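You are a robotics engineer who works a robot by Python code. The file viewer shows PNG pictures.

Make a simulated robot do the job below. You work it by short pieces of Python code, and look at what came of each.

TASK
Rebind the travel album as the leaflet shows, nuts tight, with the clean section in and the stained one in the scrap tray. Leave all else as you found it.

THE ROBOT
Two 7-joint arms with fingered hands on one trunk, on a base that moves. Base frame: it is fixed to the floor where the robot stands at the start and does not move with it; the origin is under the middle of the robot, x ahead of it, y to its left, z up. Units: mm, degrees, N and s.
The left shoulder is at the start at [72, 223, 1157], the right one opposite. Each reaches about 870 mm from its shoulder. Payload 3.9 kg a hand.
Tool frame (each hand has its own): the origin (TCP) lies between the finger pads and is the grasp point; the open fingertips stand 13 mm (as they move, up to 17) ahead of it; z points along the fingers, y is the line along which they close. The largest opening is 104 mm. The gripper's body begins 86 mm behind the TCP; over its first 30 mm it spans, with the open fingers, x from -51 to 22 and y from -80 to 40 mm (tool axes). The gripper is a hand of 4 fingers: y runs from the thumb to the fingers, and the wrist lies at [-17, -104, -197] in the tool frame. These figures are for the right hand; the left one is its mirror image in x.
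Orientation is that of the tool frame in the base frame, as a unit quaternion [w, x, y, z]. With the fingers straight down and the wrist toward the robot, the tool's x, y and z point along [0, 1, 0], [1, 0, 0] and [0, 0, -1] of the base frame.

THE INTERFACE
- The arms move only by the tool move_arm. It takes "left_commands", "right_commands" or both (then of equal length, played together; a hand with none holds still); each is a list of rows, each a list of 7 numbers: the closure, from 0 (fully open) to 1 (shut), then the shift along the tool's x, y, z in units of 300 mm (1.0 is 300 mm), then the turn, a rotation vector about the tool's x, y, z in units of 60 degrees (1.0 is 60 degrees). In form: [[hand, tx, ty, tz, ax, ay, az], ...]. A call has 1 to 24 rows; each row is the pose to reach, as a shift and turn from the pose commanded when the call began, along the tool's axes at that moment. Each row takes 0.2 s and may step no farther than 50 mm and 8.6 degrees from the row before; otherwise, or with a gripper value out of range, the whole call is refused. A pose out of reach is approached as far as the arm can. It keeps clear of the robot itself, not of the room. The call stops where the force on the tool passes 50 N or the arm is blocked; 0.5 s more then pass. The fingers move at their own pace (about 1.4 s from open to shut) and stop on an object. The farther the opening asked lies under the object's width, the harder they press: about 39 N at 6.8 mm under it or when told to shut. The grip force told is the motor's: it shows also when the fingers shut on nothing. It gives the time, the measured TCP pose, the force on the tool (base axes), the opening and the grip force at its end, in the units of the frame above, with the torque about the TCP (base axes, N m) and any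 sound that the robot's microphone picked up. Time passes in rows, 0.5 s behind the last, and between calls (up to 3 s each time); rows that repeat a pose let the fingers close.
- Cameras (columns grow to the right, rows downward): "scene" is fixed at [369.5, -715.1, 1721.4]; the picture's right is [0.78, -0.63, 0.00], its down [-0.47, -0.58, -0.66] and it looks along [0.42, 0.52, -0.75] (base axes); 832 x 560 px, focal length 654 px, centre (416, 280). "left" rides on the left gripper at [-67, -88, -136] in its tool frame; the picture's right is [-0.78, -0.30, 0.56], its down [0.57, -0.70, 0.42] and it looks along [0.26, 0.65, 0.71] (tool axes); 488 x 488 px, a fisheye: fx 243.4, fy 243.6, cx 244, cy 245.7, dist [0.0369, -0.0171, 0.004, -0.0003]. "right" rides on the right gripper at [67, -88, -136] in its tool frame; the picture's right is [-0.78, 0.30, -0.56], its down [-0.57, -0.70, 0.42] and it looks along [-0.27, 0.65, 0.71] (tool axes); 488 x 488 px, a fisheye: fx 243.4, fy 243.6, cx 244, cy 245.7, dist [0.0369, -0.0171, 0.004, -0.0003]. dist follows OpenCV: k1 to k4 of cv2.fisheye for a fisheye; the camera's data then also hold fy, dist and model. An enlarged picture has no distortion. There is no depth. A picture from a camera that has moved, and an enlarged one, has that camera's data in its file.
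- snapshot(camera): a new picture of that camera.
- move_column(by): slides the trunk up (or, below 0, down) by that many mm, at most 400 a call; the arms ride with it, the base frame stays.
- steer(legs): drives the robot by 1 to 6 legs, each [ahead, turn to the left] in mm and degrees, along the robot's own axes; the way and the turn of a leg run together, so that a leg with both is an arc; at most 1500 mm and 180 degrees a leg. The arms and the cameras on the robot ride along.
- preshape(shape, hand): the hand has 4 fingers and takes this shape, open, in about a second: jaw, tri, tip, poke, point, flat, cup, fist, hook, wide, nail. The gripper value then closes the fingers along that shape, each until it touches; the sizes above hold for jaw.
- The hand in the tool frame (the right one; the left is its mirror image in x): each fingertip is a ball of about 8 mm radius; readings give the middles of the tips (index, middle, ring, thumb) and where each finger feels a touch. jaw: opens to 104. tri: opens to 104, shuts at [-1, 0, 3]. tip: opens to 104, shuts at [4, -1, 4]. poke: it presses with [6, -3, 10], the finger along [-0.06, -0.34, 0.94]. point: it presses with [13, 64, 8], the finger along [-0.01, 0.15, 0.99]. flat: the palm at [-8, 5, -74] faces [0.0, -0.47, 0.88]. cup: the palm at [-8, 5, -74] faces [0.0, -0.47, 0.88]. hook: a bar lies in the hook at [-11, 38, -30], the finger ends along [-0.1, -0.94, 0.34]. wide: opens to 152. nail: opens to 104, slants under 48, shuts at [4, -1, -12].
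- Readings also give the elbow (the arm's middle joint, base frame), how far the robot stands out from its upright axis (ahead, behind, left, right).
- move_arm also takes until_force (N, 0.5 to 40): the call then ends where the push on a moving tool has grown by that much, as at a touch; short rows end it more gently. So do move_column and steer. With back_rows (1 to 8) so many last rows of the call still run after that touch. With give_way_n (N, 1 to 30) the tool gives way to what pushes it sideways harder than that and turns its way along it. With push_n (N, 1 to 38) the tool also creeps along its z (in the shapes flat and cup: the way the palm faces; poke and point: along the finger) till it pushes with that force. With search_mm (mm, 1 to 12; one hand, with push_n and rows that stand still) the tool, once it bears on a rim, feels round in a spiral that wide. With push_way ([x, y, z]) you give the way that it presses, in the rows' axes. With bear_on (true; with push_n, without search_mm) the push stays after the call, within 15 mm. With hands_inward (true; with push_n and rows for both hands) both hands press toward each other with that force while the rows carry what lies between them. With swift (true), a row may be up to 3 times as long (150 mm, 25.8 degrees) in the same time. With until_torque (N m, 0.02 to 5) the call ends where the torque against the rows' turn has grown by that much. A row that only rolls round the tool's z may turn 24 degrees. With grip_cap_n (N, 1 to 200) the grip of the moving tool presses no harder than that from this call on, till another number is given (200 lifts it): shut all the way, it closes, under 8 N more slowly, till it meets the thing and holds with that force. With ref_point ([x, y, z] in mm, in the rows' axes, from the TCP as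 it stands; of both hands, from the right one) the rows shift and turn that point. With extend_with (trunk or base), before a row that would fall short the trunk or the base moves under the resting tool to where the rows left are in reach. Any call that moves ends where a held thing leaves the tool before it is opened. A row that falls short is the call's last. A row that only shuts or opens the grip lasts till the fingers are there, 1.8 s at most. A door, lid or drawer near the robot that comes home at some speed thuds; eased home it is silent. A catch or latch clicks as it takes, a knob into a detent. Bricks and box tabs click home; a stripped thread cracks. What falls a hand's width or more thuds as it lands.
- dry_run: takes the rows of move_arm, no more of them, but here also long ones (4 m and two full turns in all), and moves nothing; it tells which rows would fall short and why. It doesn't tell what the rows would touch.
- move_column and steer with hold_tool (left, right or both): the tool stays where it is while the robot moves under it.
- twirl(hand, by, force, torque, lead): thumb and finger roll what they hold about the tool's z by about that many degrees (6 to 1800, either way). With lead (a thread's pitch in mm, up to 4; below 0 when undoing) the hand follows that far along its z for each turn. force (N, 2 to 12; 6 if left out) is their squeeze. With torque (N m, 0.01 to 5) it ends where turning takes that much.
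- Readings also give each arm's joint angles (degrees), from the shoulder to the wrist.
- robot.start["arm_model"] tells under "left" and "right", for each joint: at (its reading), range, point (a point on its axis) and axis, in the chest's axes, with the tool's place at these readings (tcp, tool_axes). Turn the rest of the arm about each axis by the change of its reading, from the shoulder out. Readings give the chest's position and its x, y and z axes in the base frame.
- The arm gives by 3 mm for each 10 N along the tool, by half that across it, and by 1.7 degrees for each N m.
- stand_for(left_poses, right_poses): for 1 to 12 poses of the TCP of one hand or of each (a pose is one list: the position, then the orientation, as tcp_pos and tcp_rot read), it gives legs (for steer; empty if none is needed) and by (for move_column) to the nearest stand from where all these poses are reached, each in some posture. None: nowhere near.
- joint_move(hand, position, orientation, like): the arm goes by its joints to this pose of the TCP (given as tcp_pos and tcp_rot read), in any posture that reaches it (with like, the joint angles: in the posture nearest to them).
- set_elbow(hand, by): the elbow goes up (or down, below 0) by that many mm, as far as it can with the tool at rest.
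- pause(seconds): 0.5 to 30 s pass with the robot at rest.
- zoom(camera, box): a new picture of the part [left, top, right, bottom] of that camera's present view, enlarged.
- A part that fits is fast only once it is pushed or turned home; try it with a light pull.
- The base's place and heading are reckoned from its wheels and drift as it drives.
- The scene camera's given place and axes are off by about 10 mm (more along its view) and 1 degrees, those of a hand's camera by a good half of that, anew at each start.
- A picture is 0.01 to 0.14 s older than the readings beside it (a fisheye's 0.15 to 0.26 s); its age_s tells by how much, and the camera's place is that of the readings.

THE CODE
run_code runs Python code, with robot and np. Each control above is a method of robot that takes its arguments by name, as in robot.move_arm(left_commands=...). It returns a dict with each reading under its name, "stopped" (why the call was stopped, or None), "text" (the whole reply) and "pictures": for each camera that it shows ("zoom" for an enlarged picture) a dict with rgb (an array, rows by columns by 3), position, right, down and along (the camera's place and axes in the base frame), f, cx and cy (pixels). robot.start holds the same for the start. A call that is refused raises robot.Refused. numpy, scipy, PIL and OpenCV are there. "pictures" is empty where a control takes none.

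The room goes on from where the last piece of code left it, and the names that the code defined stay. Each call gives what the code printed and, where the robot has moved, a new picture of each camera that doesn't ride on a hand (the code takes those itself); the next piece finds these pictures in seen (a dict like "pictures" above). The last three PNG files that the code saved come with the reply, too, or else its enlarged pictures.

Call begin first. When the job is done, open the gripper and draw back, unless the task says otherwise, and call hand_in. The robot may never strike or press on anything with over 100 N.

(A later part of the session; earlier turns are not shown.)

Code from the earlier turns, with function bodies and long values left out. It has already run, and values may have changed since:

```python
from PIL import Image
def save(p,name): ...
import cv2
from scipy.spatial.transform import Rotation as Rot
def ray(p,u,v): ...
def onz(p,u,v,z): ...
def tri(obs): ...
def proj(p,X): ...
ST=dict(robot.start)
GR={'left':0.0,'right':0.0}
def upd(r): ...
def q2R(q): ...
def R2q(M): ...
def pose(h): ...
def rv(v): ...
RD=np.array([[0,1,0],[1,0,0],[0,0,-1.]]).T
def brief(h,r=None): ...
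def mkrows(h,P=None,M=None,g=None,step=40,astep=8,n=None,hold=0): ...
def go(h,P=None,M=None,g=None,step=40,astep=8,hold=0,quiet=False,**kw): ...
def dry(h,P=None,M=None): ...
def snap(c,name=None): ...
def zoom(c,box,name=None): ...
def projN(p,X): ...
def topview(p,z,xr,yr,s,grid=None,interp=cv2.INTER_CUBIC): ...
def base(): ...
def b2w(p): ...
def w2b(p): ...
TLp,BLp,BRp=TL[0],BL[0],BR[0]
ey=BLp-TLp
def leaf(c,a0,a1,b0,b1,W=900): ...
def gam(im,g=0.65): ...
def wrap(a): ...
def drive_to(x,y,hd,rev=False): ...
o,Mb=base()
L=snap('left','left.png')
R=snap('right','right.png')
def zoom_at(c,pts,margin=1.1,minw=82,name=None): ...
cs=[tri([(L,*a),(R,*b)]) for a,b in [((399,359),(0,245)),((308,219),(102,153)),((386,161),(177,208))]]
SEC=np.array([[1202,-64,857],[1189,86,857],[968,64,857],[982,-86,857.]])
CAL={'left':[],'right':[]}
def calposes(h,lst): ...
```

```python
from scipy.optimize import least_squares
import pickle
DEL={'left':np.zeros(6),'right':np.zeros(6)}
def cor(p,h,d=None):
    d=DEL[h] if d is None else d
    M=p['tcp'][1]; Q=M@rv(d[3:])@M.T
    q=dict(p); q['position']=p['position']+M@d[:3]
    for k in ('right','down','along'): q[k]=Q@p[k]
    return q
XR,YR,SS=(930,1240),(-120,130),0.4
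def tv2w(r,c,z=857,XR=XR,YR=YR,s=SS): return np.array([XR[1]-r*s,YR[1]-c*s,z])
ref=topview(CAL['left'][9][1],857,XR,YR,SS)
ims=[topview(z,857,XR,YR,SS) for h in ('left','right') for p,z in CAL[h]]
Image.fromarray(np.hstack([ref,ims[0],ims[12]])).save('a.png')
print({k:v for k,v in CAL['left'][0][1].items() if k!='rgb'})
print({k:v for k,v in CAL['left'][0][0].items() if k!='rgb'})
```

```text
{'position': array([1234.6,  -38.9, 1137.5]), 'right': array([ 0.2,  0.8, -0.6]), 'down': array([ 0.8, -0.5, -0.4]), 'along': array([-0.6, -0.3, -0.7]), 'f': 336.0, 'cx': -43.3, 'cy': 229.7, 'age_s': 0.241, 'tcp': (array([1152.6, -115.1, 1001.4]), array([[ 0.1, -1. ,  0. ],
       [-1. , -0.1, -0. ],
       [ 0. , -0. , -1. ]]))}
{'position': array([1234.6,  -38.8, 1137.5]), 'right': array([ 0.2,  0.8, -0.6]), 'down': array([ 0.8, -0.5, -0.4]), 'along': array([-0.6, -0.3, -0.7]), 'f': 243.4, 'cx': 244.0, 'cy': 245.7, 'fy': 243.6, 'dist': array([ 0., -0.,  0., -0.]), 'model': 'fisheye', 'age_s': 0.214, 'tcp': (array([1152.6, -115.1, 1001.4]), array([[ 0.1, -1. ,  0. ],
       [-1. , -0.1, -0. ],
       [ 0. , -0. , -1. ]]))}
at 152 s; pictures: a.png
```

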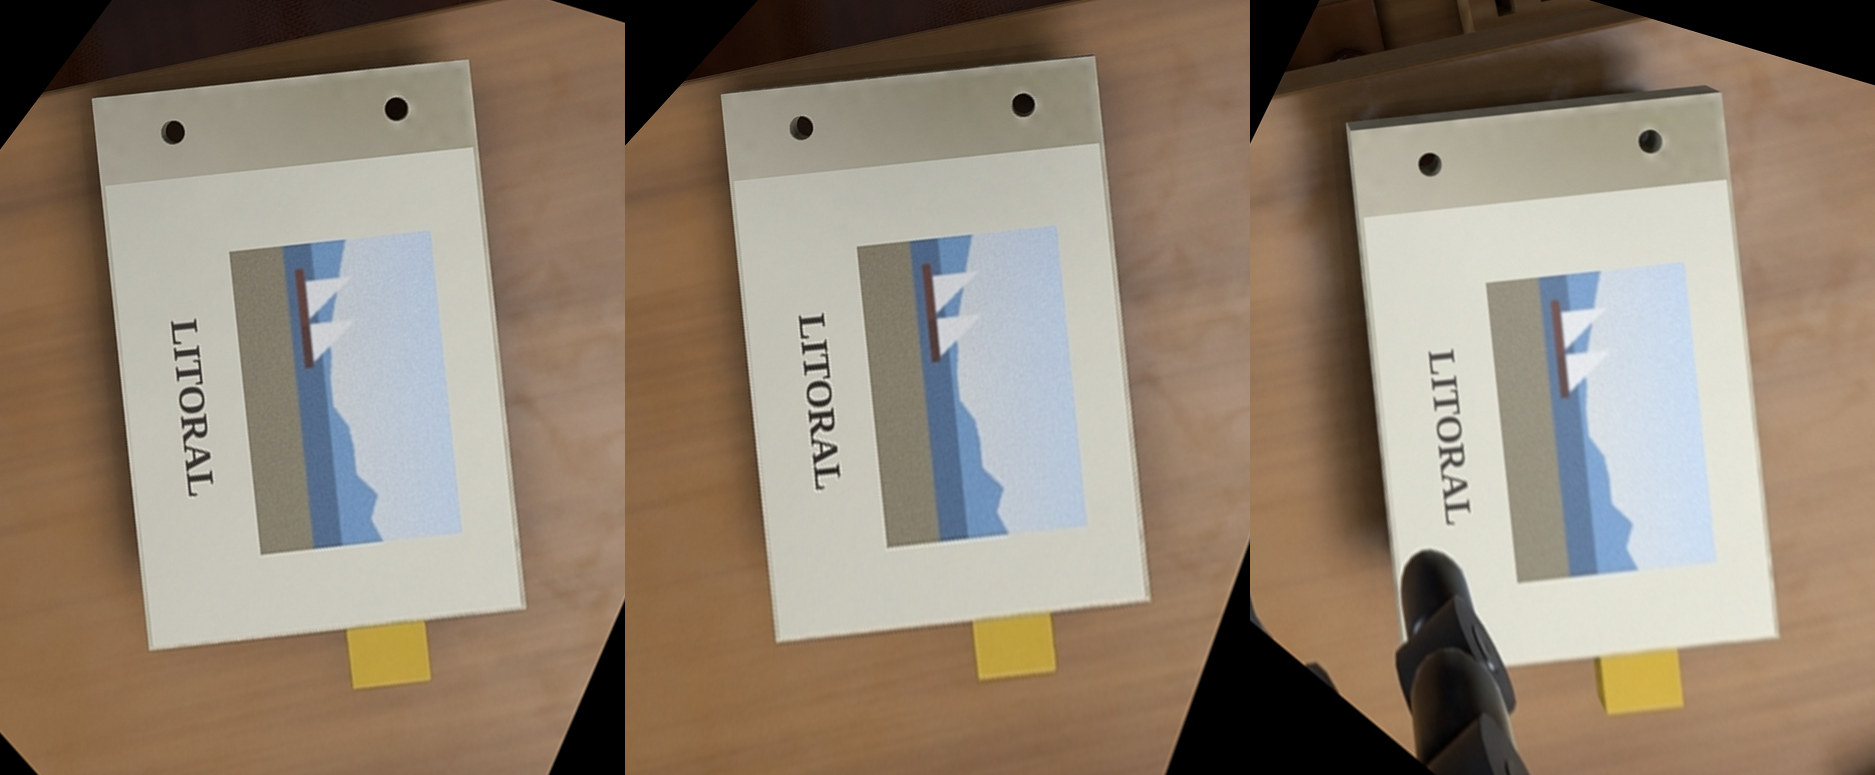

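```python
FP=[(173,132),(396,108),(231,252),(431,232),(261,553),(461,533),(185,335),(192,410),(198,480),(320,290),(318,350),(365,490),(315,243),(345,543)]
def gray(im): return cv2.GaussianBlur(cv2.cvtColor(im,cv2.COLOR_RGB2GRAY).astype(np.float32),(0,0),1.2)
def subpix(m):
    _,mx,_,(c,r)=cv2.minMaxLoc(m)
    if 0<r<m.shape[0]-1 and 0<c<m.shape[1]-1:
        dc=(m[r,c-1]-m[r,c+1])/(2*(m[r,c-1]-2*m[r,c]+m[r,c+1])); dr=(m[r-1,c]-m[r+1,c])/(2*(m[r-1,c]-2*m[r,c]+m[r+1,c]))
        return mx,c+dc,r+dr
    return 0,c,r
def match_all(zc):
    ref=gray(topview(cor(CAL['left'][9][1],'left'),zc,XR,YR,SS)); obs=[]; views=[]
    T0=gray(topview(CAL['left'][9][1],857,XR,YR,SS)); 
    # features carried to corrected reference
    fp=[]
    for (c,r) in FP:
        uv=proj(CAL['left'][9][1],tv2w(r,c)); X=onz(cor(CAL['left'][9][1],'left'),*uv,zc)
        fp.append((int(round((YR[1]-X[1])/SS)),int(round((XR[1]-X[0])/SS))))
    big=ref[fp[2][1]-20:fp[4][1]-100,fp[6][0]-30:fp[3][0]]
    for h in ('left','right'):
        for p,z in CAL[h]:
            zq=cor(z,h); g=gray(topview(zq,zc,XR,YR,SS)); vi=len(views); views.append((h,z))
            mx,c0,r0=subpix(cv2.matchTemplate(g,big,cv2.TM_CCOEFF_NORMED)); dc=int(round(c0-(fp[6][0]-30))); dr=int(round(r0-(fp[2][1]-20)))
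            for k,(c,r) in enumerate(fp):
                w=22; s=14
                T=ref[r-w:r+w+1,c-w:c+w+1]; W=g[r+dr-w-s:r+dr+w+s+1,c+dc-w-s:c+dc+w+s+1]
                if W.shape!=(2*(w+s)+1,)*2: continue
                mx,cc,rr=subpix(cv2.matchTemplate(W,T,cv2.TM_CCOEFF_NORMED))
                if mx>0.9: obs.append((vi,k,*proj(zq,tv2w(r+dr+rr-s,c+dc+cc-s,zc))))
    return views,obs,np.array([tv2w(r,c,zc) for c,r in fp])
def bundle(views,obs,X0):
    nv=len(views); nk=len(X0); O=np.array(obs)
    def res(x):
        d={'left':x[:6],'right':x[6:12]}; X=x[12:12+3*nk].reshape(-1,3); N=x[12+3*nk:].reshape(-1,6); out=[]
        for i,(h,z) in enumerate(views):
            q=cor(z,h,d[h]+N[i]); o=O[O[:,0]==i]
            if len(o)==0: continue
            u,v=projN(q,X[o[:,1].astype(int)]); out+=[(u-o[:,2])/0.3,(v-o[:,3])/0.3]
        out+=[(N[:,:3]/0.4).ravel(),(N[:,3:]/0.08).ravel(),x[0:3]/6,x[3:6]/0.8,x[6:9]/6,x[9:12]/0.8]
        return np.concatenate(out)
    x0=np.concatenate([DEL['left'],DEL['right'],X0.ravel(),np.zeros(6*nv)])
    s=least_squares(res,x0,loss='soft_l1',f_scale=2,max_nfev=30)
    C=np.linalg.inv(s.jac.T@s.jac); r=res(s.x)
    print('rms px',0.3*np.sqrt(np.mean(r[:2*len(O)]**2)),'n',len(O)); print(np.round(s.x[:12],2).tolist()); print(np.round(np.sqrt(np.diag(C))[:12],2).tolist())
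    N=s.x[12+3*nk:].reshape(-1,6); print('pose noise',np.round(N.std(0),2).tolist())
    return s.x[:6],s.x[6:12],s.x[12:12+3*nk].reshape(-1,3)
zc=857
for it in range(2):
    views,obs,X0=match_all(zc)
    DEL['left'],DEL['right'],Xf=bundle(views,obs,X0); zc=Xf[:,2].mean()
print(Xf,np.linalg.norm(Xf[0]-Xf[1]))
Image.fromarray(np.hstack([topview(cor(CAL[h][i][1],h),zc,XR,YR,SS) for h,i in (('left',9),('left',0),('right',2))])).save('a.png')
```

```text
rms px 0.08220526062715149 n 272
[-5.1, 8.46, -3.31, 0.17, 0.66, 0.12, 0.09, -7.92, -3.67, 0.16, 0.19, 0.25]
[0.6, 0.58, 0.74, 0.09, 0.09, 0.13, 0.58, 0.6, 0.74, 0.08, 0.09, 0.13]
pose noise [0.28, 0.5, 0.33, 0.07, 0.05, 0.04]
rms px 0.2728584221913281 n 273
[-5.36, 8.58, -3.3, 0.19, 0.71, 0.12, -0.01, -7.81, -3.66, 0.18, 0.21, 0.25]
[0.6, 0.59, 0.74, 0.09, 0.09, 0.13, 0.58, 0.6, 0.74, 0.08, 0.09, 0.13]
pose noise [0.29, 0.49, 0.32, 0.07, 0.05, 0.04]
[[1180.1   61.4  855.3]
 [1189.3  -28.3  855.6]
 [1131.9   38.   856.1]
 [1139.5  -42.1  856.2]
 [1011.2   26.5  856. ]
 [1018.4  -53.7  856.2]
 [1098.7   56.8  856. ]
 [1068.8   54.1  856. ]
 [1040.8   51.7  856. ]
 [1116.3    2.5  856.1]
 [1092.3    3.3  856.1]
 [1035.9  -15.5  855.9]
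 [1135.5    4.5  856.2]
 [1014.9   -7.   856.1]] 90.19948647687178
at 152 s; pictures: a.png
```

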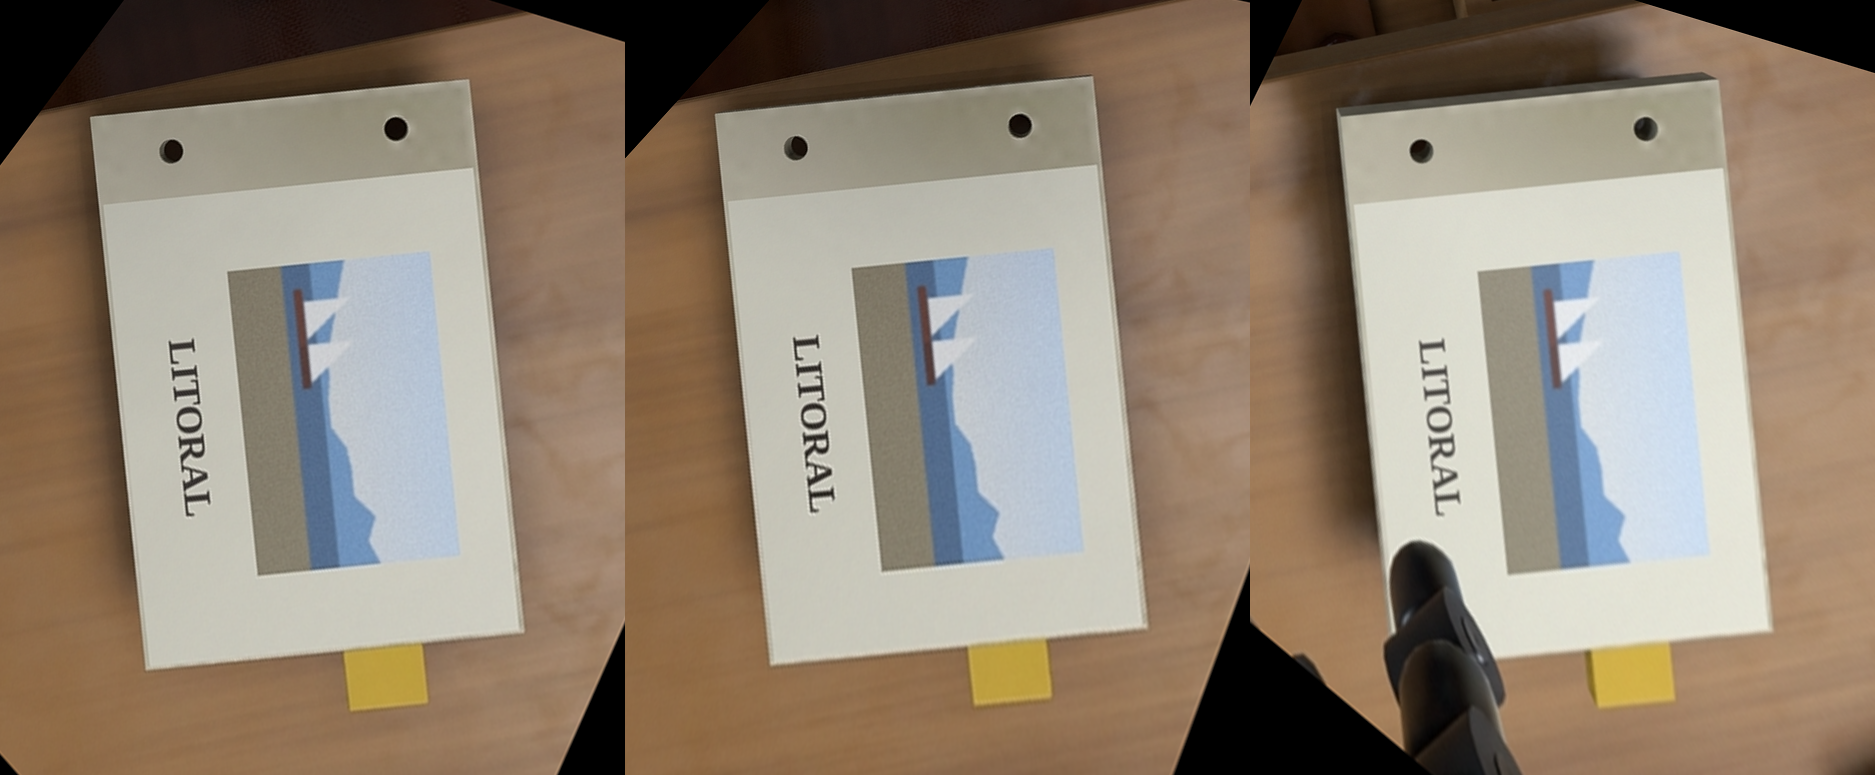

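```python
_snap,_zoom=snap,zoom
def snap(c,name=None):
    p=_snap(c,name); return cor(p,c) if c!='scene' else p
def zoom(c,box,name=None):
    p=_zoom(c,box,name); return cor(p,c) if c!='scene' else p
pickle.dump(DEL,open('del.pkl','wb'))
Lc,Rc=cor(CAL['left'][9][0],'left'),cor(CAL['right'][9][0],'right')
Image.fromarray(np.hstack([topview(p,818,(480,1300),(-650,450),1.2,100) for p in (Lc,Rc)])).save('a.png')
```

```text
at 152 s; pictures: a.png
```

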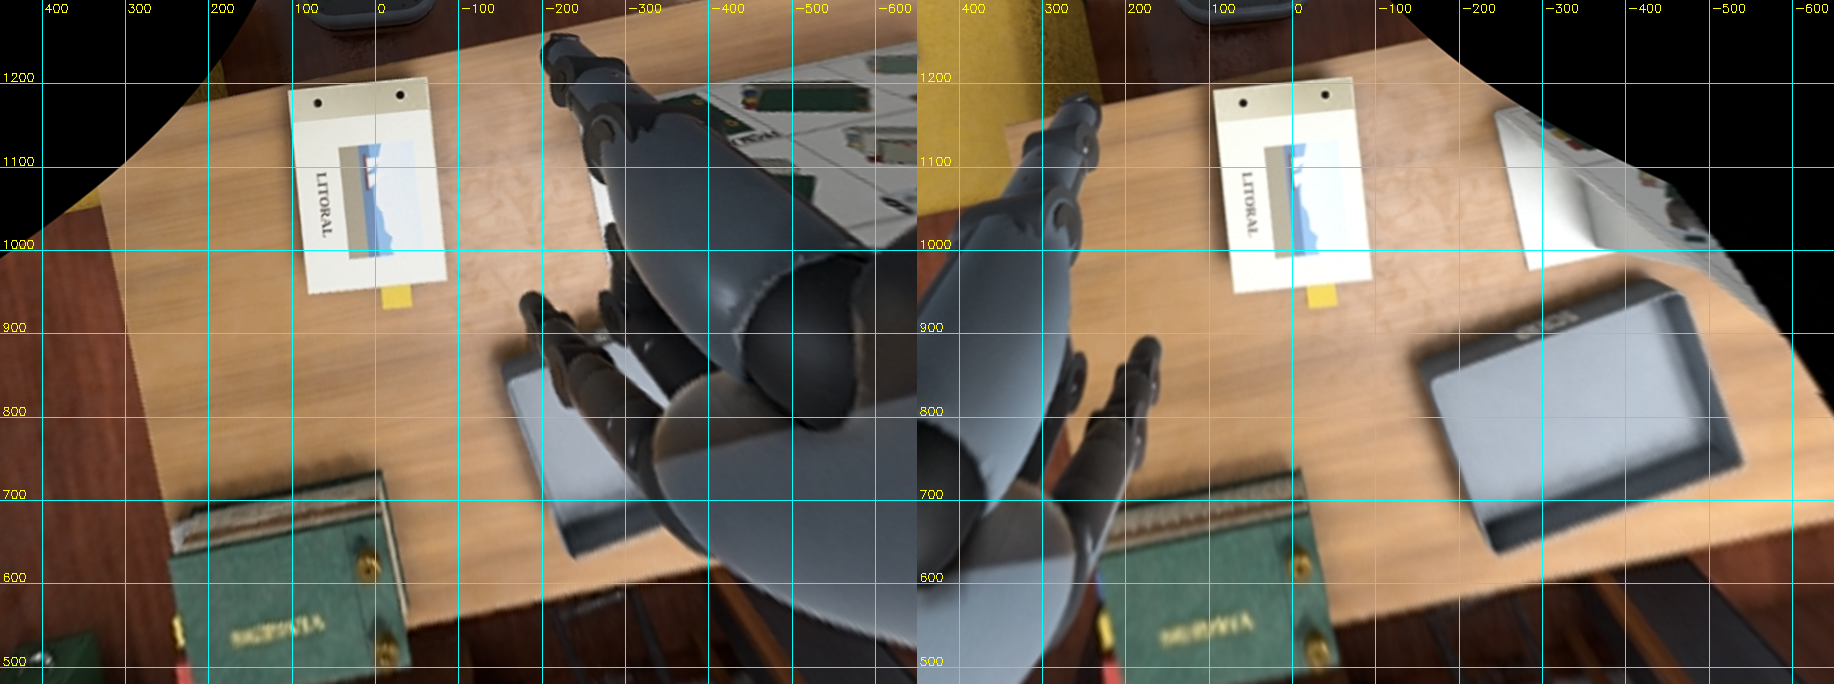

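```python
TIPS={'right':(np.array([12,58,3.]),np.array([-0.2,-60,0.7])),'left':(np.array([-12,58,3.]),np.array([0,-60,0.7]))}
def handpose(h,c,yaw,hw,roll=10):
    s=1 if h=='left' else -1
    I,T=TIPS[h]; e=(I-T)/np.linalg.norm(I-T); z=np.array([0,0,1.])-e*e[2]; z/=np.linalg.norm(z)
    B=np.array([np.cross(e,z),e,z]).T
    Y=rv([0,0,yaw]); M=Y@rv([-s*roll,0,0])@RD@B.T
    mid=np.array(c,float)+Y@np.array([0,s*(hw+8),0])
    return mid-M@((I+T)/2),M
def rows2(PL,ML,PR,MR,step=40,astep=8,hold=0,n=None):
    n=n or max(len(mkrows('left',PL,ML,step=step,astep=astep)),len(mkrows('right',PR,MR,step=step,astep=astep)))
    return dict(left_commands=mkrows('left',PL,ML,n=n,hold=hold),right_commands=mkrows('right',PR,MR,n=n,hold=hold))
def go2(PL,ML,PR,MR,step=40,astep=8,hold=0,quiet=False,**kw):
    while True:
        rr=rows2(PL,ML,PR,MR,step,astep,hold); last=len(rr['left_commands'])<=24
        r=upd(robot.move_arm(**{k:v[:24] for k,v in rr.items()},**kw))
        if last or r['stopped']: break
    if not quiet: brief('left'); brief('right')
    return r
def gp(c,yaw,hw,roll=10): return (*handpose('left',c,yaw,hw,roll),*handpose('right',c,yaw,hw,roll))
def dry2(PL,ML,PR,MR):
    rr=rows2(PL,ML,PR,MR)
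    if len(rr['left_commands'])>24: rr=rows2(PL,ML,PR,MR,n=24)
    return '\n'.join(l for l in robot.dry_run(**rr)['text'].split('\n') if 'fingertips at' not in l)
def tipsw(h):
    p,M=pose(h); t=np.array(ST[h+'_fingertips']); return p+t@M.T
def showtips():
    for h in ('left','right'): print(h,'index',tipsw(h)[0],'thumb',tipsw(h)[3],'local',ST[h+'_fingertips'][0],ST[h+'_fingertips'][3])
C0=np.array([1090.2,7.1,852.]); YAW0=185.7
print(handpose('right',C0,YAW0,76))
print(dry2(*gp(C0+[0,0,40],YAW0,84)))
r=go2(*gp(C0+[0,0,40],YAW0,84)); showtips(); print(r['text'])
L=snap('left','left.png'); R=snap('right','right.png'); zoom('scene',[370,20,610,260],'z.png');
```

```text
(array([1080.9,   96.8,  852.8]), array([[-0. , -1. , -0. ],
       [-1. ,  0. , -0.2],
       [ 0.2,  0. , -1. ]]))
every row is in reach
left t 156.9 pos [1097.7  -90.8  893. ] z [-0.04, 0.17, -0.99] y [-0.98, -0.21, 0.0] F [0.6, 0.0, -0.2] T [0.0, -0.02, 0.02] w 98.3 gf 0.1 stop None
right t 156.9 pos [1079.8  102.8  891.5] z [-0.0, -0.17, -0.99] y [-1.0, 0.01, 0.0] F [-0.5, 0.3, 0.6] T [0.0, 0.02, -0.02] w 97.8 gf 0.0 stop None
left index [1038.3  -90.5  892.1] thumb [1156.6  -77.9  892.5] local [-12.3, 58.0, 3.1] [-0.3, -60.3, 0.5]
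right index [1022.2   91.2  890.7] thumb [1139.5  102.7  890.6] local [11.7, 57.5, 2.9] [-0.5, -59.7, 0.7]
t: 156.9
left_tcp_pos: [1097.7, -90.8, 893.0]
left_tcp_rot: [-0.054, 0.774, -0.627, -0.067]
left_wrist_force: [0.6, 0.0, -0.2]
left_wrist_torque: [0.0, -0.02, 0.02]
left_grip_width: 98.3
left_grip_force: 0.1
left_shape: tip
left_fingertips: [[-12.3, 58.0, 3.1], [10.5, -3.6, -45.3], [30.6, -6.2, -53.9], [-0.3, -60.3, 0.5]]
left_joint angles: [11.0, 33.8, -42.8, 115.7, 4.0, -71.8, 65.2]
left_elbow: [1489.0, -318.0, 1032.8]
right_tcp_pos: [1079.8, 102.8, 891.5]
right_tcp_rot: [-0.061, -0.702, 0.707, -0.059]
right_wrist_force: [-0.5, 0.3, 0.6]
right_wrist_torque: [0.0, 0.02, -0.02]
right_grip_width: 97.8
right_grip_force: 0.0
right_shape: tip
right_fingertips: [[11.7, 57.5, 2.9], [-11.5, -3.7, -46.1], [-29.0, -6.7, -53.2], [-0.5, -59.7, 0.7]]
right_joint angles: [2.0, 13.2, -31.0, 112.7, -5.2, -73.3, 44.7]
right_elbow: [1475.4, 320.2, 992.3]
left joints allow a turn about the tool's z of: [240.0, -60.0]
right joints allow a turn about the tool's z of: [50.0, -240.0]
trunk travel left (down, up): [-729.0, 211.0]
robot x, y, heading: [1610.0, 59.2, -174.8]
stands out: [589.0, 235.0, 440.0, 341.0]
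chest position: [1607.1, 57.8, 1276.1]
chest axes: [[-0.9958, -0.0911, -0.0001], [0.0911, -0.9958, -0.0001], [-0.0001, -0.0001, 1.0]]
at 157 s; pictures: scene, left.png, right.png, z.png
```

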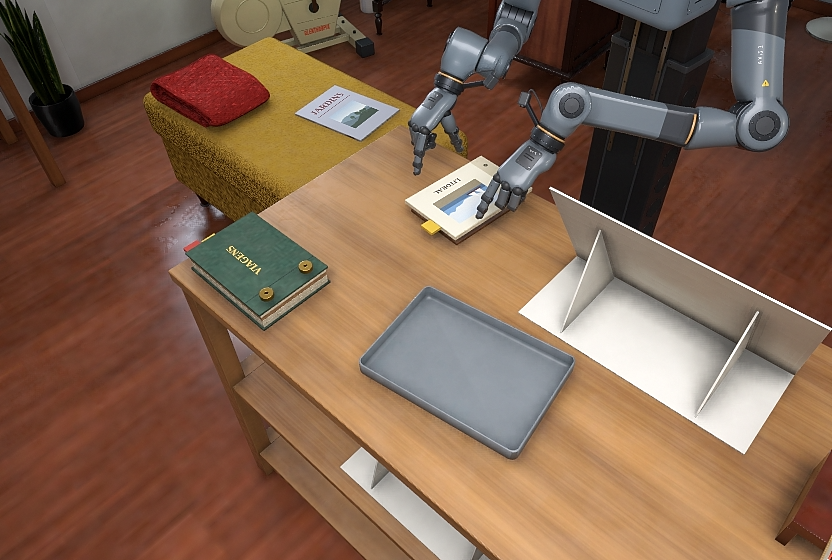

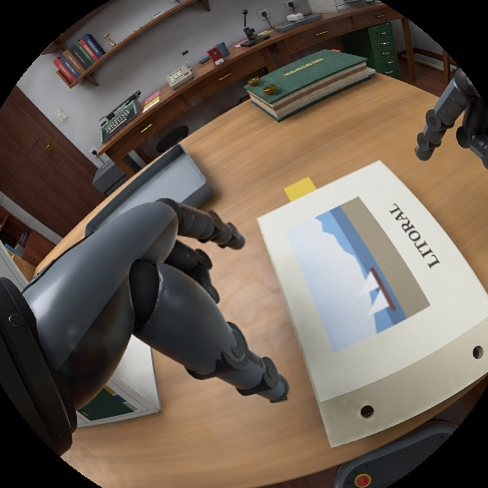

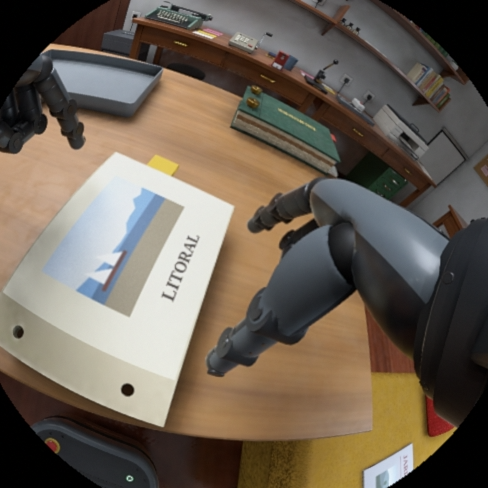

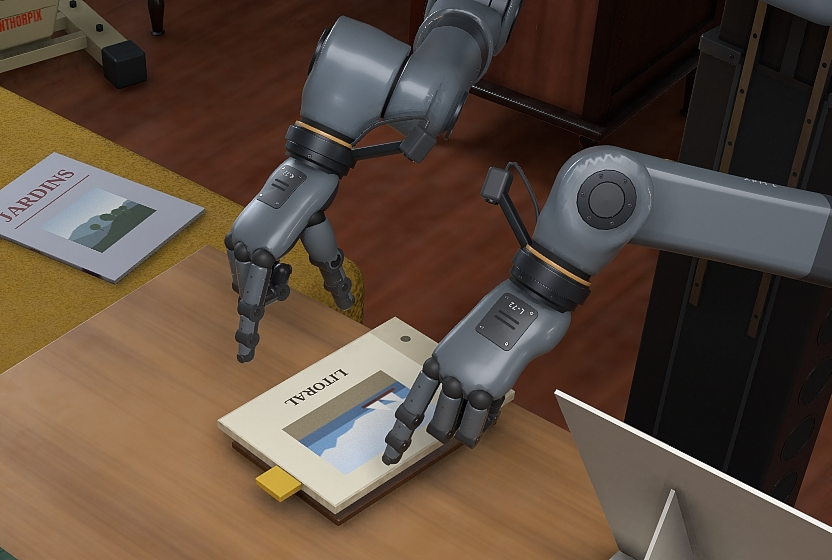

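```python
def rel2(dL,dR,n=1,hold=2,**kw):
    rr={}
    for h,d in (('left',dL),('right',dR)):
        M=pose(h)[1]; t=M.T@np.array(d,float)
        rows=[[GR[h]]+[float(x) for x in t*i/n/300]+[0,0,0] for i in range(1,n+1)]
        rr[h+'_commands']=rows+[rows[-1]]*hold
    return upd(robot.move_arm(**rr,**kw))
def state(c,yaw):
    Y=rv([0,0,yaw])
    for h in ('left','right'):
        t=(tipsw(h)-c)@Y
        print(' ',h,'idx',t[0],'thb',t[3],'F',np.array(ST[h+'_wrist_force'])@Y,'T',np.round(np.array(ST[h+'_wrist_torque'])@Y,2).tolist(),'loc',ST[h+'_fingertips'][0],ST[h+'_fingertips'][3])
    ex=[l for l in ST['text'].split('\n') if any(w in l for w in ('touch','sound','stop','short','push'))]
    if ex or ST['stopped']: print('  ',ST['stopped'],ex)
go2(*gp(C0,YAW0,81),step=10,hold=2,quiet=True); state(C0,YAW0)
b=rv([0,0,YAW0])[:,1]
for d in (4,1.5,1.5,1.5):
    rel2(-b*d,b*d,n=2,hold=3); print(d); state(C0,YAW0)
    if abs(np.array(ST['left_wrist_force'])@b)>7: break
L=snap('left','left.png'); R=snap('right','right.png'); zoom('scene',[390,120,570,260],'z.png');
```

```text
left idx [58.8 88.8 -0.3] thb [-60.2  89.2  -0.4] F [-1.2 -0.5 -0.2] T [-0.02, -0.01, 0.01] loc [-12.3, 58.0, 3.1] [-0.3, -60.3, 0.5]
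  right idx [ 59.1 -91.2   1.6] thb [-58.7 -91.2   1. ] F [-0.1 -0.7  0. ] T [0.01, 0.04, 0.01] loc [11.7, 57.5, 2.9] [-0.5, -59.7, 0.7]
4
  left idx [58.9 85.5  0.5] thb [-60.   85.9   0.4] F [ 0.4 -0.5 -0.1] T [-0.01, 0.04, 0.0] loc [-12.3, 58.0, 3.1] [-0.3, -60.3, 0.5]
  right idx [ 58.8 -87.6   2.4] thb [-59.1 -87.6   1.8] F [-0.3 -0.9  0.4] T [0.0, 0.01, -0.02] loc [11.7, 57.5, 2.9] [-0.5, -59.7, 0.7]
1.5
  left idx [59.4 85.2  0.4] thb [-59.5  85.6   0.3] F [0.3 0.5 0.4] T [0.03, 0.01, 0.0] loc [-12.3, 58.0, 3.1] [-0.3, -60.3, 0.5]
  right idx [ 61.1 -85.2   1.3] thb [-56.7 -85.2   0.7] F [-0.5  0.3 -0.4] T [-0.03, -0.03, 0.03] loc [11.7, 57.5, 2.9] [-0.5, -59.7, 0.7]
1.5
  left idx [59.1 83.6  0.4] thb [-59.9  84.    0.3] F [ 0.2  0.4 -0.3] T [0.0, 0.02, 0.02] loc [-12.3, 58.0, 3.1] [-0.3, -60.3, 0.5]
  right idx [ 58.8 -83.6   1.7] thb [-59.  -83.7   1.1] F [ 0.1 -0.4 -0.2] T [-0.04, 0.02, 0.05] loc [11.7, 57.5, 2.9] [-0.5, -59.7, 0.7]
   None ['left_touch: [[-19.2, 56.6, 4.3], -, -, [-7.8, -60.1, 3.7]]', 'right_touch: [-, -, -, [8.1, -61.5, 2.9]]']
1.5
  left idx [48.  82.1 -3.3] thb [-60.2  83.1  -0.3] F [0.3 3.1 0.2] T [-0.0, -0.02, -0.1] loc [-11.3, 47.2, 6.1] [-0.3, -60.3, 0.5]
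  right idx [ 59.3 -81.4   2.5] thb [-58.3 -82.7   2.3] F [-1.  -2.8 -1.4] T [-0.03, -0.04, 0.04] loc [12.6, 57.2, 2.9] [-0.5, -59.7, 0.7]
   None ['left_touch: [[-17.2, 46.6, 6.0], -, -, [-7.8, -61.3, 2.1]]', 'right_touch: [[18.2, 56.4, 4.4], -, -, [7.5, -60.8, 2.3]]']
at 167 s; pictures: scene, left.png, right.png, z.png
```

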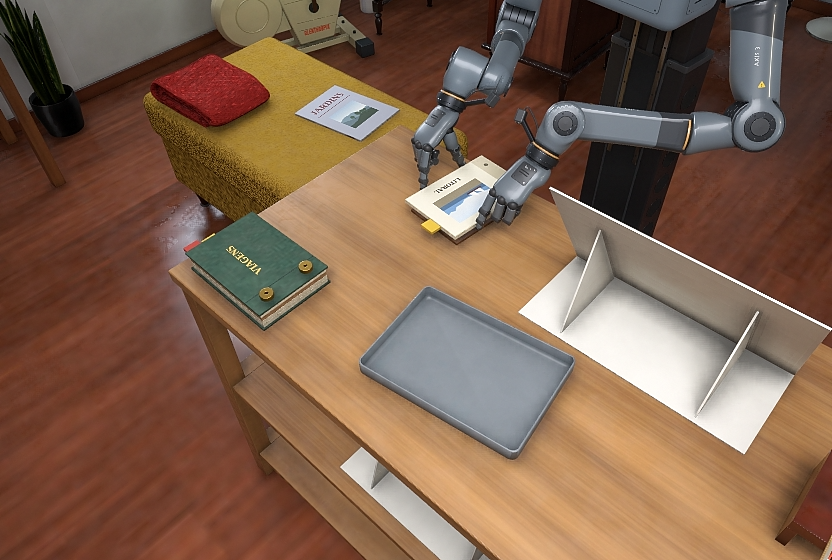

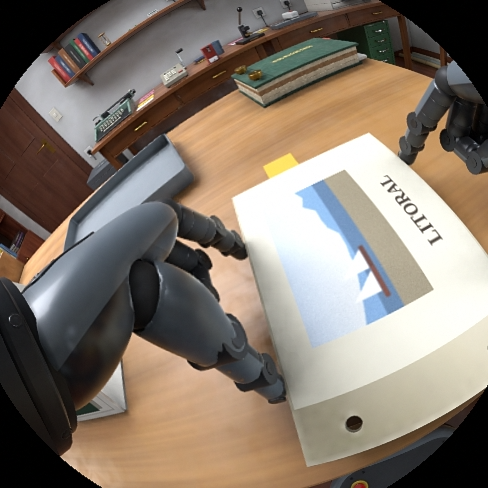

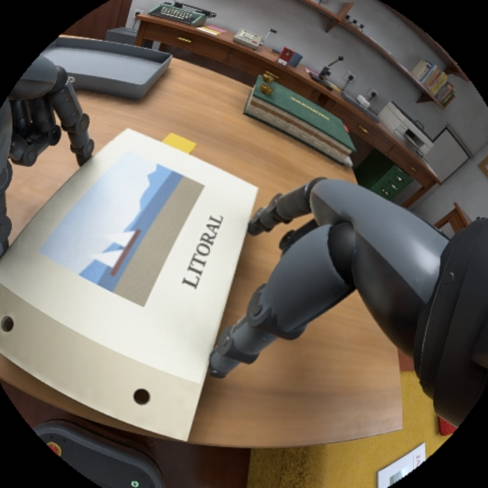

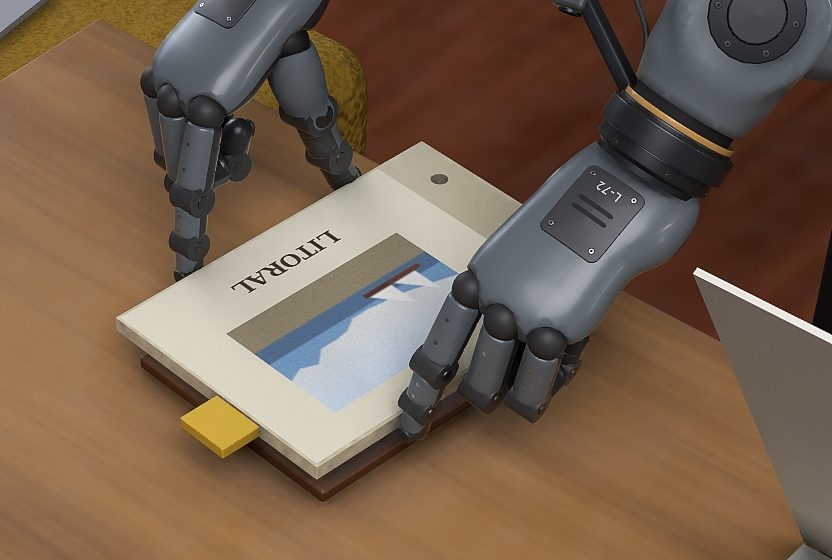

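```python
print(ST['text'])
for i in range(2):
    upd(robot.pause(seconds=1.0)); state(C0,YAW0)
```

```text
taken
  left idx [52.4 82.4 -2. ] thb [-64.8  84.1   2.4] F [-0.   2.8  0. ] T [0.01, -0.01, -0.07] loc [-11.6, 51.9, 4.8] [0.3, -64.5, -2.5]
  right idx [ 51.6 -81.4  -0.1] thb [-62.2 -81.8   4.9] F [-0.1 -3.7  0.5] T [-0.01, 0.0, 0.04] loc [11.6, 49.5, 5.7] [0.2, -63.6, -1.4]
   None ['left_touch: [[-17.9, 51.9, 5.8], -, -, [-7.1, -66.8, 0.0]]', 'right_touch: [[17.6, 49.0, 5.7], -, -, [7.2, -64.4, 0.4]]']
  left idx [51.3 83.1 -3.2] thb [-64.5  83.9   2.3] F [ 1.1  3.3 -0.2] T [0.03, -0.01, 0.01] loc [-10.7, 50.6, 5.8] [0.3, -64.5, -2.5]
  right idx [ 51.8 -81.4  -0.1] thb [-62.  -81.8   4.9] F [ 0.5 -3.7  0.7] T [0.03, -0.0, 0.06] loc [11.6, 49.5, 5.7] [0.2, -63.6, -1.4]
   None ['left_touch: [[-17.8, 48.6, 5.8], -, -, [-7.0, -66.0, -0.7]]', 'right_touch: [[17.6, 47.6, 5.7], -, -, [7.2, -64.8, 0.2]]']
at 171 s; pictures: scene
```

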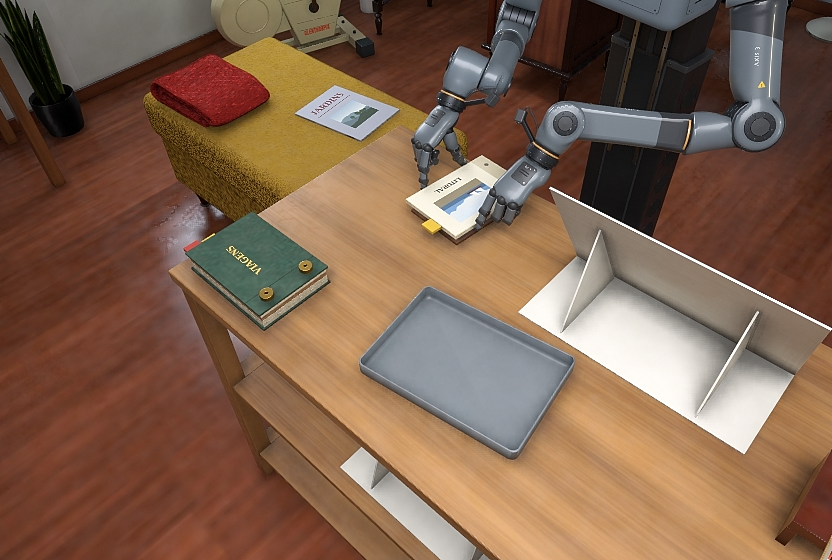

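```python
r=rel2(b*5,-b*5,n=2,hold=4); state(C0,YAW0); print(r['text'])
L=snap('left','left.png'); R=snap('right','right.png')
Image.fromarray(np.hstack([topview(p,856,XR,YR,SS) for p in (L,R)])).save('a.png')
```

```text
left idx [59.8 87.1 -1. ] thb [-59.5  87.9  -1.4] F [-0.   0.5 -0.6] T [0.02, -0.04, 0.01] loc [-12.0, 57.9, 3.3] [0.2, -60.7, 0.9]
  right idx [ 59.7 -86.8   0.7] thb [-60.  -86.7   1. ] F [ 0.5 -0.1  0. ] T [0.03, 0.01, 0.01] loc [12.2, 58.3, 3.5] [0.0, -60.7, 0.7]
t: 174.3
left_tcp_pos: [1098.6, -86.3, 851.8]
left_tcp_rot: [-0.054, 0.77, -0.632, -0.07]
left_wrist_force: [0.1, -0.5, -0.6]
left_mean force: [-0.37, -0.1, 0.3]
left_wrist_torque: [-0.02, 0.04, 0.01]
left_grip_width: 94.2
left_grip_force: 0.1
left_shape: tip
left_fingertips: [[-12.0, 57.9, 3.3], [10.5, -3.6, -45.3], [30.6, -6.2, -53.9], [0.2, -60.7, 0.9]]
left_joint angles: [9.5, 32.7, -45.3, 110.2, 0.7, -65.2, 66.8]
left_elbow: [1496.3, -313.9, 1027.5]
right_tcp_pos: [1080.6, 99.8, 853.8]
right_tcp_rot: [-0.065, -0.702, 0.706, -0.063]
right_wrist_force: [-0.5, 0.1, 0.0]
right_mean force: [0.22, -0.27, 0.16]
right_wrist_torque: [-0.03, -0.01, 0.01]
right_grip_width: 95.2
right_grip_force: 0.1
right_shape: tip
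right_fingertips: [[12.2, 58.3, 3.5], [-11.5, -3.7, -46.1], [-29.0, -6.7, -53.2], [0.0, -60.7, 0.7]]
right_joint angles: [0.8, 13.5, -32.4, 107.6, -6.1, -66.9, 46.6]
right_elbow: [1479.0, 321.0, 993.6]
left joints allow a turn about the tool's z of: [70.0, -50.0]
right joints allow a turn about the tool's z of: [40.0, -240.0]
trunk travel left (down, up): [-729.0, 211.0]
robot x, y, heading: [1610.0, 59.2, -174.8]
stands out: [589.0, 235.0, 435.0, 343.0]
chest position: [1607.1, 57.9, 1275.7]
chest axes: [[-0.9958, -0.0911, -0.0001], [0.0911, -0.9958, -0.0001], [-0.0001, -0.0001, 1.0]]
at 175 s; pictures: scene, left.png, right.png, a.png
```

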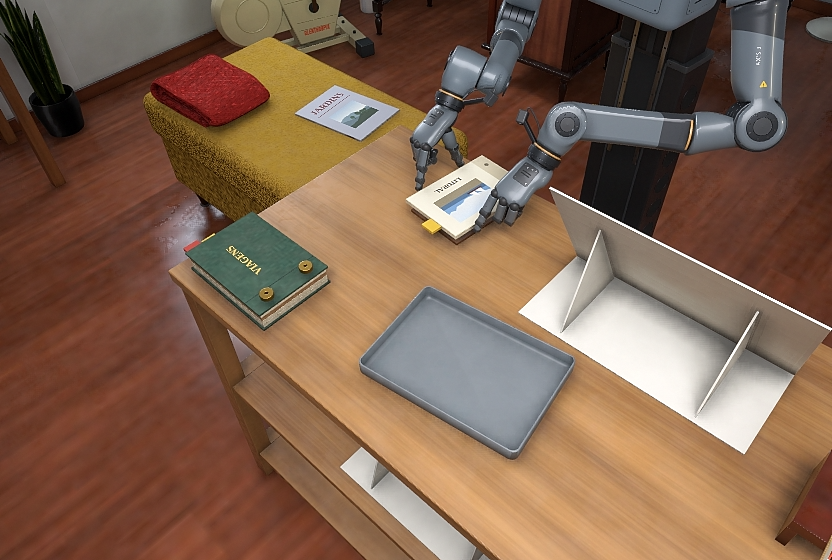

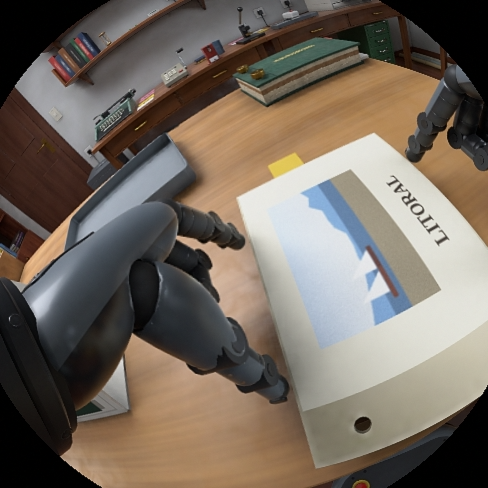

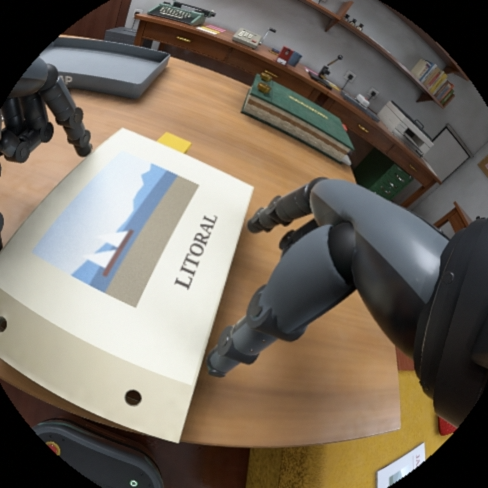

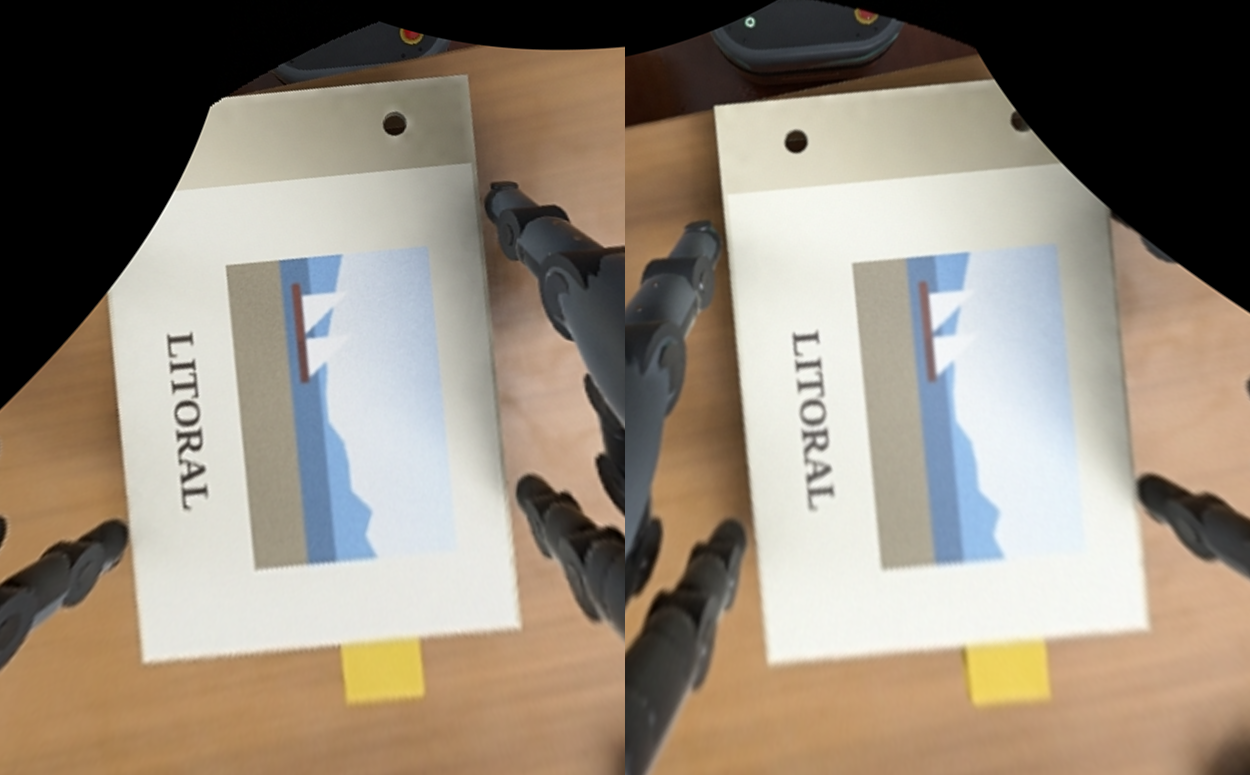

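```python
def state(c,yaw):
    Y=rv([0,0,yaw])
    for h in ('left','right'):
        t=(tipsw(h)-c)@Y; F=np.array(ST[h+'_mean force'] if (h+'_mean force') in ST['text'] else ST[h+'_wrist_force'])
        print(' ',h,'idx',t[0],'thb',t[3],'F',F@Y,'T',np.round(np.array(ST[h+'_wrist_torque'])@Y,2).tolist(),'loc',ST[h+'_fingertips'][0],ST[h+'_fingertips'][3],'w',ST[h+'_grip_width'],'gf',ST[h+'_grip_force'])
    ex=[l for l in ST['text'].split('\n') if any(w in l for w in ('touch','sound','stop','short','push','heard'))]
    if ex or ST['stopped']: print('  ',ST['stopped'],ex)
C0=C0+[2.5,0.5,0]
rel2(-b*3,b*3,n=2,hold=3,grip_cap_n=1); state(C0,YAW0)
for d in (2,1.5,1.5):
    rel2(-b*d,b*d,n=1,hold=4); print(d); state(C0,YAW0)
    if abs(np.array(ST['left_wrist_force'])@b)>7: break
upd(robot.pause(seconds=1.5)); state(C0,YAW0)
```

```text
left idx [60.7 83.1 -0.2] thb [-58.6  84.   -0.6] F [0.1 0.3 0.5] T [-0.0, -0.02, -0.02] loc [-12.0, 57.9, 3.3] [0.2, -60.7, 0.9] w 94.2 gf 0.0
  right idx [ 63.1 -84.1  -0.3] thb [-56.5 -84.   -0. ] F [-0.  -0.3  0.3] T [-0.03, 0.03, 0.02] loc [12.2, 58.3, 3.5] [0.0, -60.7, 0.7] w 95.3 gf 0.1
2
  left idx [60.9 82.8 -0.2] thb [-58.3  83.7  -0.6] F [ 0.1  2.4 -0.1] T [-0.0, -0.02, -0.03] loc [-12.0, 57.9, 3.3] [0.2, -60.7, 0.9] w 99.9 gf 0.1
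  right idx [ 62.3 -82.9   1.6] thb [-56.5 -84.1   1. ] F [ 0.3 -2.5 -0.2] T [0.02, -0.01, 0.04] loc [12.2, 58.3, 3.5] [-1.3, -59.8, 1.4] w 94.2 gf 0.0
   None ['left_touch: [[-19.2, 58.1, 4.0], -, -, [-7.1, -61.4, 2.7]]', 'right_touch: [[19.5, 57.1, 3.8], -, -, [6.5, -61.1, 1.5]]']
1.5
  left idx [54.3 81.9 -2.2] thb [-63.4  83.9   1.8] F [-0.2  5.  -0.3] T [0.01, -0.11, -0.09] loc [-11.8, 50.8, 5.3] [0.9, -66.1, -1.8] w 93.8 gf 0.0
  right idx [ 51.8 -82.3   0.5] thb [-61.5 -82.6   4.8] F [ 0.8 -5.   0.3] T [-0.01, -0.02, 0.07] loc [11.3, 48.0, 4.9] [-0.1, -64.6, -1.8] w 94.3 gf 0.0
   None ['left_touch: [[-17.1, 51.2, 6.2], -, -, [-5.5, -65.6, -0.6]]', 'right_touch: [[16.3, 48.3, 7.4], -, -, [6.0, -66.4, -0.9]]']
1.5
  left idx [50.8 81.8 -3.6] thb [-63.8  82.3   1.5] F [0.3 7.8 0.2] T [-0.01, -0.09, -0.03] loc [-11.0, 47.9, 4.9] [-0.1, -66.0, -3.2] w 92.8 gf 0.1
  right idx [ 51.8 -82.2   0.1] thb [-62.5 -83.    4. ] F [-0.1 -7.4 -0. ] T [-0.01, -0.08, 0.03] loc [11.3, 48.0, 4.9] [-0.5, -65.5, -1.5] w 92.8 gf 0.1
   None ['left_touch: [[-17.0, 47.4, 6.0], -, -, [-6.0, -64.4, -3.5]]', 'right_touch: [[17.2, 46.6, 5.0], -, -, [5.2, -66.1, -1.4]]']
  left idx [52.7 81.6 -3.9] thb [-63.   83.4  -0. ] F [-0.4  7.6  0.2] T [0.0, 0.04, -0.05] loc [-11.1, 50.0, 4.9] [1.3, -64.9, -1.7] w 92.4 gf 0.0
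  right idx [ 51.9 -82.3  -0.1] thb [-61.7 -82.5   4.2] F [ 0.2 -7.4 -0.4] T [-0.05, -0.16, 0.04] loc [11.3, 48.0, 4.9] [0.2, -64.9, -1.7] w 92.7 gf 0.0
   None ['left_touch: [[-17.2, 48.9, 5.9], -, -, [-6.2, -64.5, -2.4]]', 'right_touch: [[17.0, 48.3, 5.9], -, -, [6.1, -65.5, -0.5]]']
at 184 s; pictures: scene
```

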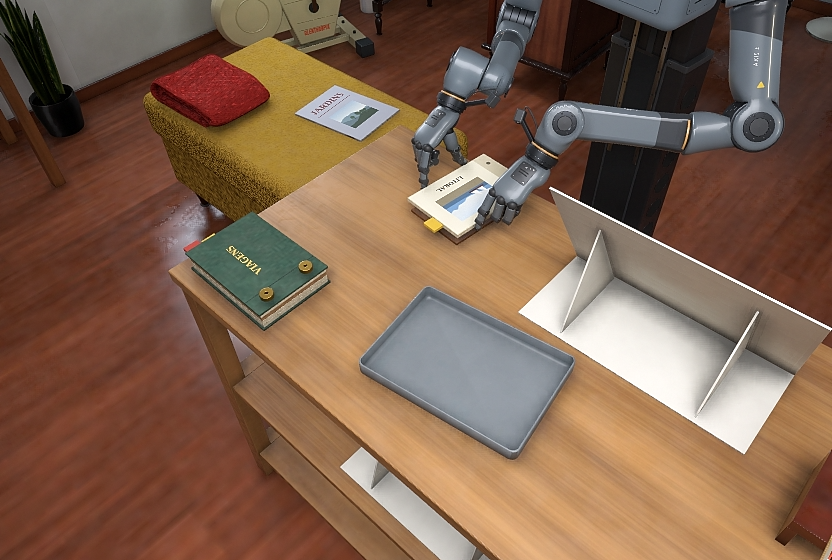

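```python
# plate pose from its printed face
REFV=cor(CAL['left'][9][1],'left')
CREF=np.array([1090.2,7.1,856.]); 
hm=(Xf[0]+Xf[1])/2; dd=Xf[1]-Xf[0]; YREF=np.degrees(np.arctan2(dd[1],dd[0]))+90   # direction of spine
def plateview(p,c,M,s=0.4,ar=(-140,125),br=(-90,90)):
    A,B=np.meshgrid(np.arange(ar[1],ar[0],-s),np.arange(br[1],br[0],-s),indexing='ij')
    X=np.array(c)+A[...,None]*M[:,0]+B[...,None]*M[:,1]
    u,v=projN(p,X); return cv2.remap(np.ascontiguousarray(p['rgb']),u.astype(np.float32),v.astype(np.float32),cv2.INTER_CUBIC)
TCLEAN=plateview(REFV,CREF,rv([0,0,YREF]))
FCLEAN=((Xf-CREF)@rv([0,0,YREF]))[:,:2]; print(YREF,FCLEAN)
def fitplate(views,c,M,T,F,w=20,s=30,thr=0.8,its=3,fixtilt=False,verbose=True):
    Tg=gray(T); c=np.array(c,float)
    for it in range(its):
        obs=[]
        for p in views:
            g=gray(plateview(p,c,M))
            for (a,bb) in F:
                r=int(round((125-a)/0.4)); k=int(round((90-bb)/0.4)); ss=s if it==0 else 8
                if min(r,k)<w+ss: ss=min(r,k)-w
                W=g[r-w-ss:r+w+ss+1,k-w-ss:k+w+ss+1]
                mx,cc,rr=subpix(cv2.matchTemplate(W,Tg[r-w:r+w+1,k-w:k+w+1],cv2.TM_CCOEFF_NORMED))
                if mx>thr:
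                    X=c+M@np.array([125-(r+rr-ss)*0.4,90-(k+cc-ss)*0.4,0]); obs.append((p,np.array([125-r*0.4,90-k*0.4,0]),proj(p,X)))
        def un(x): return c+x[:3],rv([0 if fixtilt else x[3],0 if fixtilt else x[4],x[5]])@M
        def res(x):
            c1,M1=un(x); return np.concatenate([(proj(p,c1+M1@f)-uv)*243/p['f'] for p,f,uv in obs]+[x*1e-3])
        so=least_squares(res,np.zeros(6),loss='soft_l1',f_scale=0.5); c,M=un(so.x)
    if verbose: print('plate',c,'yaw,pitch,roll',np.round(Rot.from_matrix(M).as_euler('ZYX',degrees=True),2).tolist(),'n',len(obs),'rms',round(float(np.sqrt(np.mean(so.fun**2))),2))
    return c,M
L=snap('left');R=snap('right'); c,M=fitplate([L,R],CREF+[6,0,0],rv([0,0,YREF]),TCLEAN,FCLEAN)
rel2([0,0,10],[0,0,10],n=4,hold=4); state(C0,YAW0)
L=snap('left');R=snap('right'); c,M=fitplate([L,R],c+[0,0,10],M,TCLEAN,FCLEAN)
upd(robot.pause(seconds=5)); state(C0,YAW0)
L=snap('left','left.png');R=snap('right','right.png'); c,M=fitplate([L,R],c,M,TCLEAN,FCLEAN)
```

```text
5.844309104774226 [[ 95.   44.9]
 [ 95.  -45.3]
 [ 44.6  26.5]
 [ 44.1 -54. ]
 [-76.6  27.3]
 [-77.6 -53.2]
 [ 13.5  48.6]
 [-16.6  48.9]
 [-44.6  49.4]
 [ 25.5  -7.2]
 [  1.7  -4. ]
 [-56.3 -16.9]
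 [ 44.8  -7.2]
 [-76.4  -6.4]]
plate [1098.5    9.   857. ] yaw,pitch,roll [5.63, -0.31, -0.08] n 24 rms 0.33
  left idx [63.1 81.2  7.7] thb [-61.1  81.9  11.2] F [-0.2  7.3 -1. ] T [0.01, -0.0, -0.14] loc [-12.4, 58.9, 3.9] [-0.5, -64.6, -2.1] w 99.9 gf 0.1
  right idx [ 52.6 -80.5   8. ] thb [-60.9 -80.5  12.7] F [ 0.2 -7.5 -1.2] T [-0.0, -0.03, -0.02] loc [11.3, 48.0, 4.9] [0.2, -64.9, -1.7] w 93.9 gf 0.0
   None ['left_touch: [[-17.8, 59.4, 4.0], -, -, [-6.7, -64.6, -1.8]]', 'right_touch: [[17.0, 46.2, 6.0], -, -, [7.0, -65.9, -0.9]]']
plate [1098.7    8.6  864.8] yaw,pitch,roll [5.5, -0.19, 0.02] n 23 rms 0.73
  left idx [54.  83.   6.5] thb [-60.2  82.3  11.1] F [ 0.4  7.7 -1.1] T [0.05, -0.02, 0.02] loc [-10.4, 49.0, 4.9] [-0.5, -64.6, -2.1] w 94.1 gf 0.0
  right idx [ 54.2 -82.4   8.4] thb [-61.3 -81.8  12.8] F [-0.5 -7.8 -0.9] T [-0.01, -0.01, 0.13] loc [10.6, 50.1, 4.4] [0.2, -64.9, -1.7] w 93.6 gf 0.0
   None ['left_touch: [[-17.4, 48.4, 6.3], -, -, [-6.0, -64.7, -0.6]]', 'right_touch: [[17.6, 48.0, 6.2], -, -, [5.8, -66.1, -1.3]]']
plate [1099.5    7.8  863.7] yaw,pitch,roll [5.86, -0.92, 1.11] n 24 rms 0.79
at 195 s; pictures: scene, left.png, right.png
```

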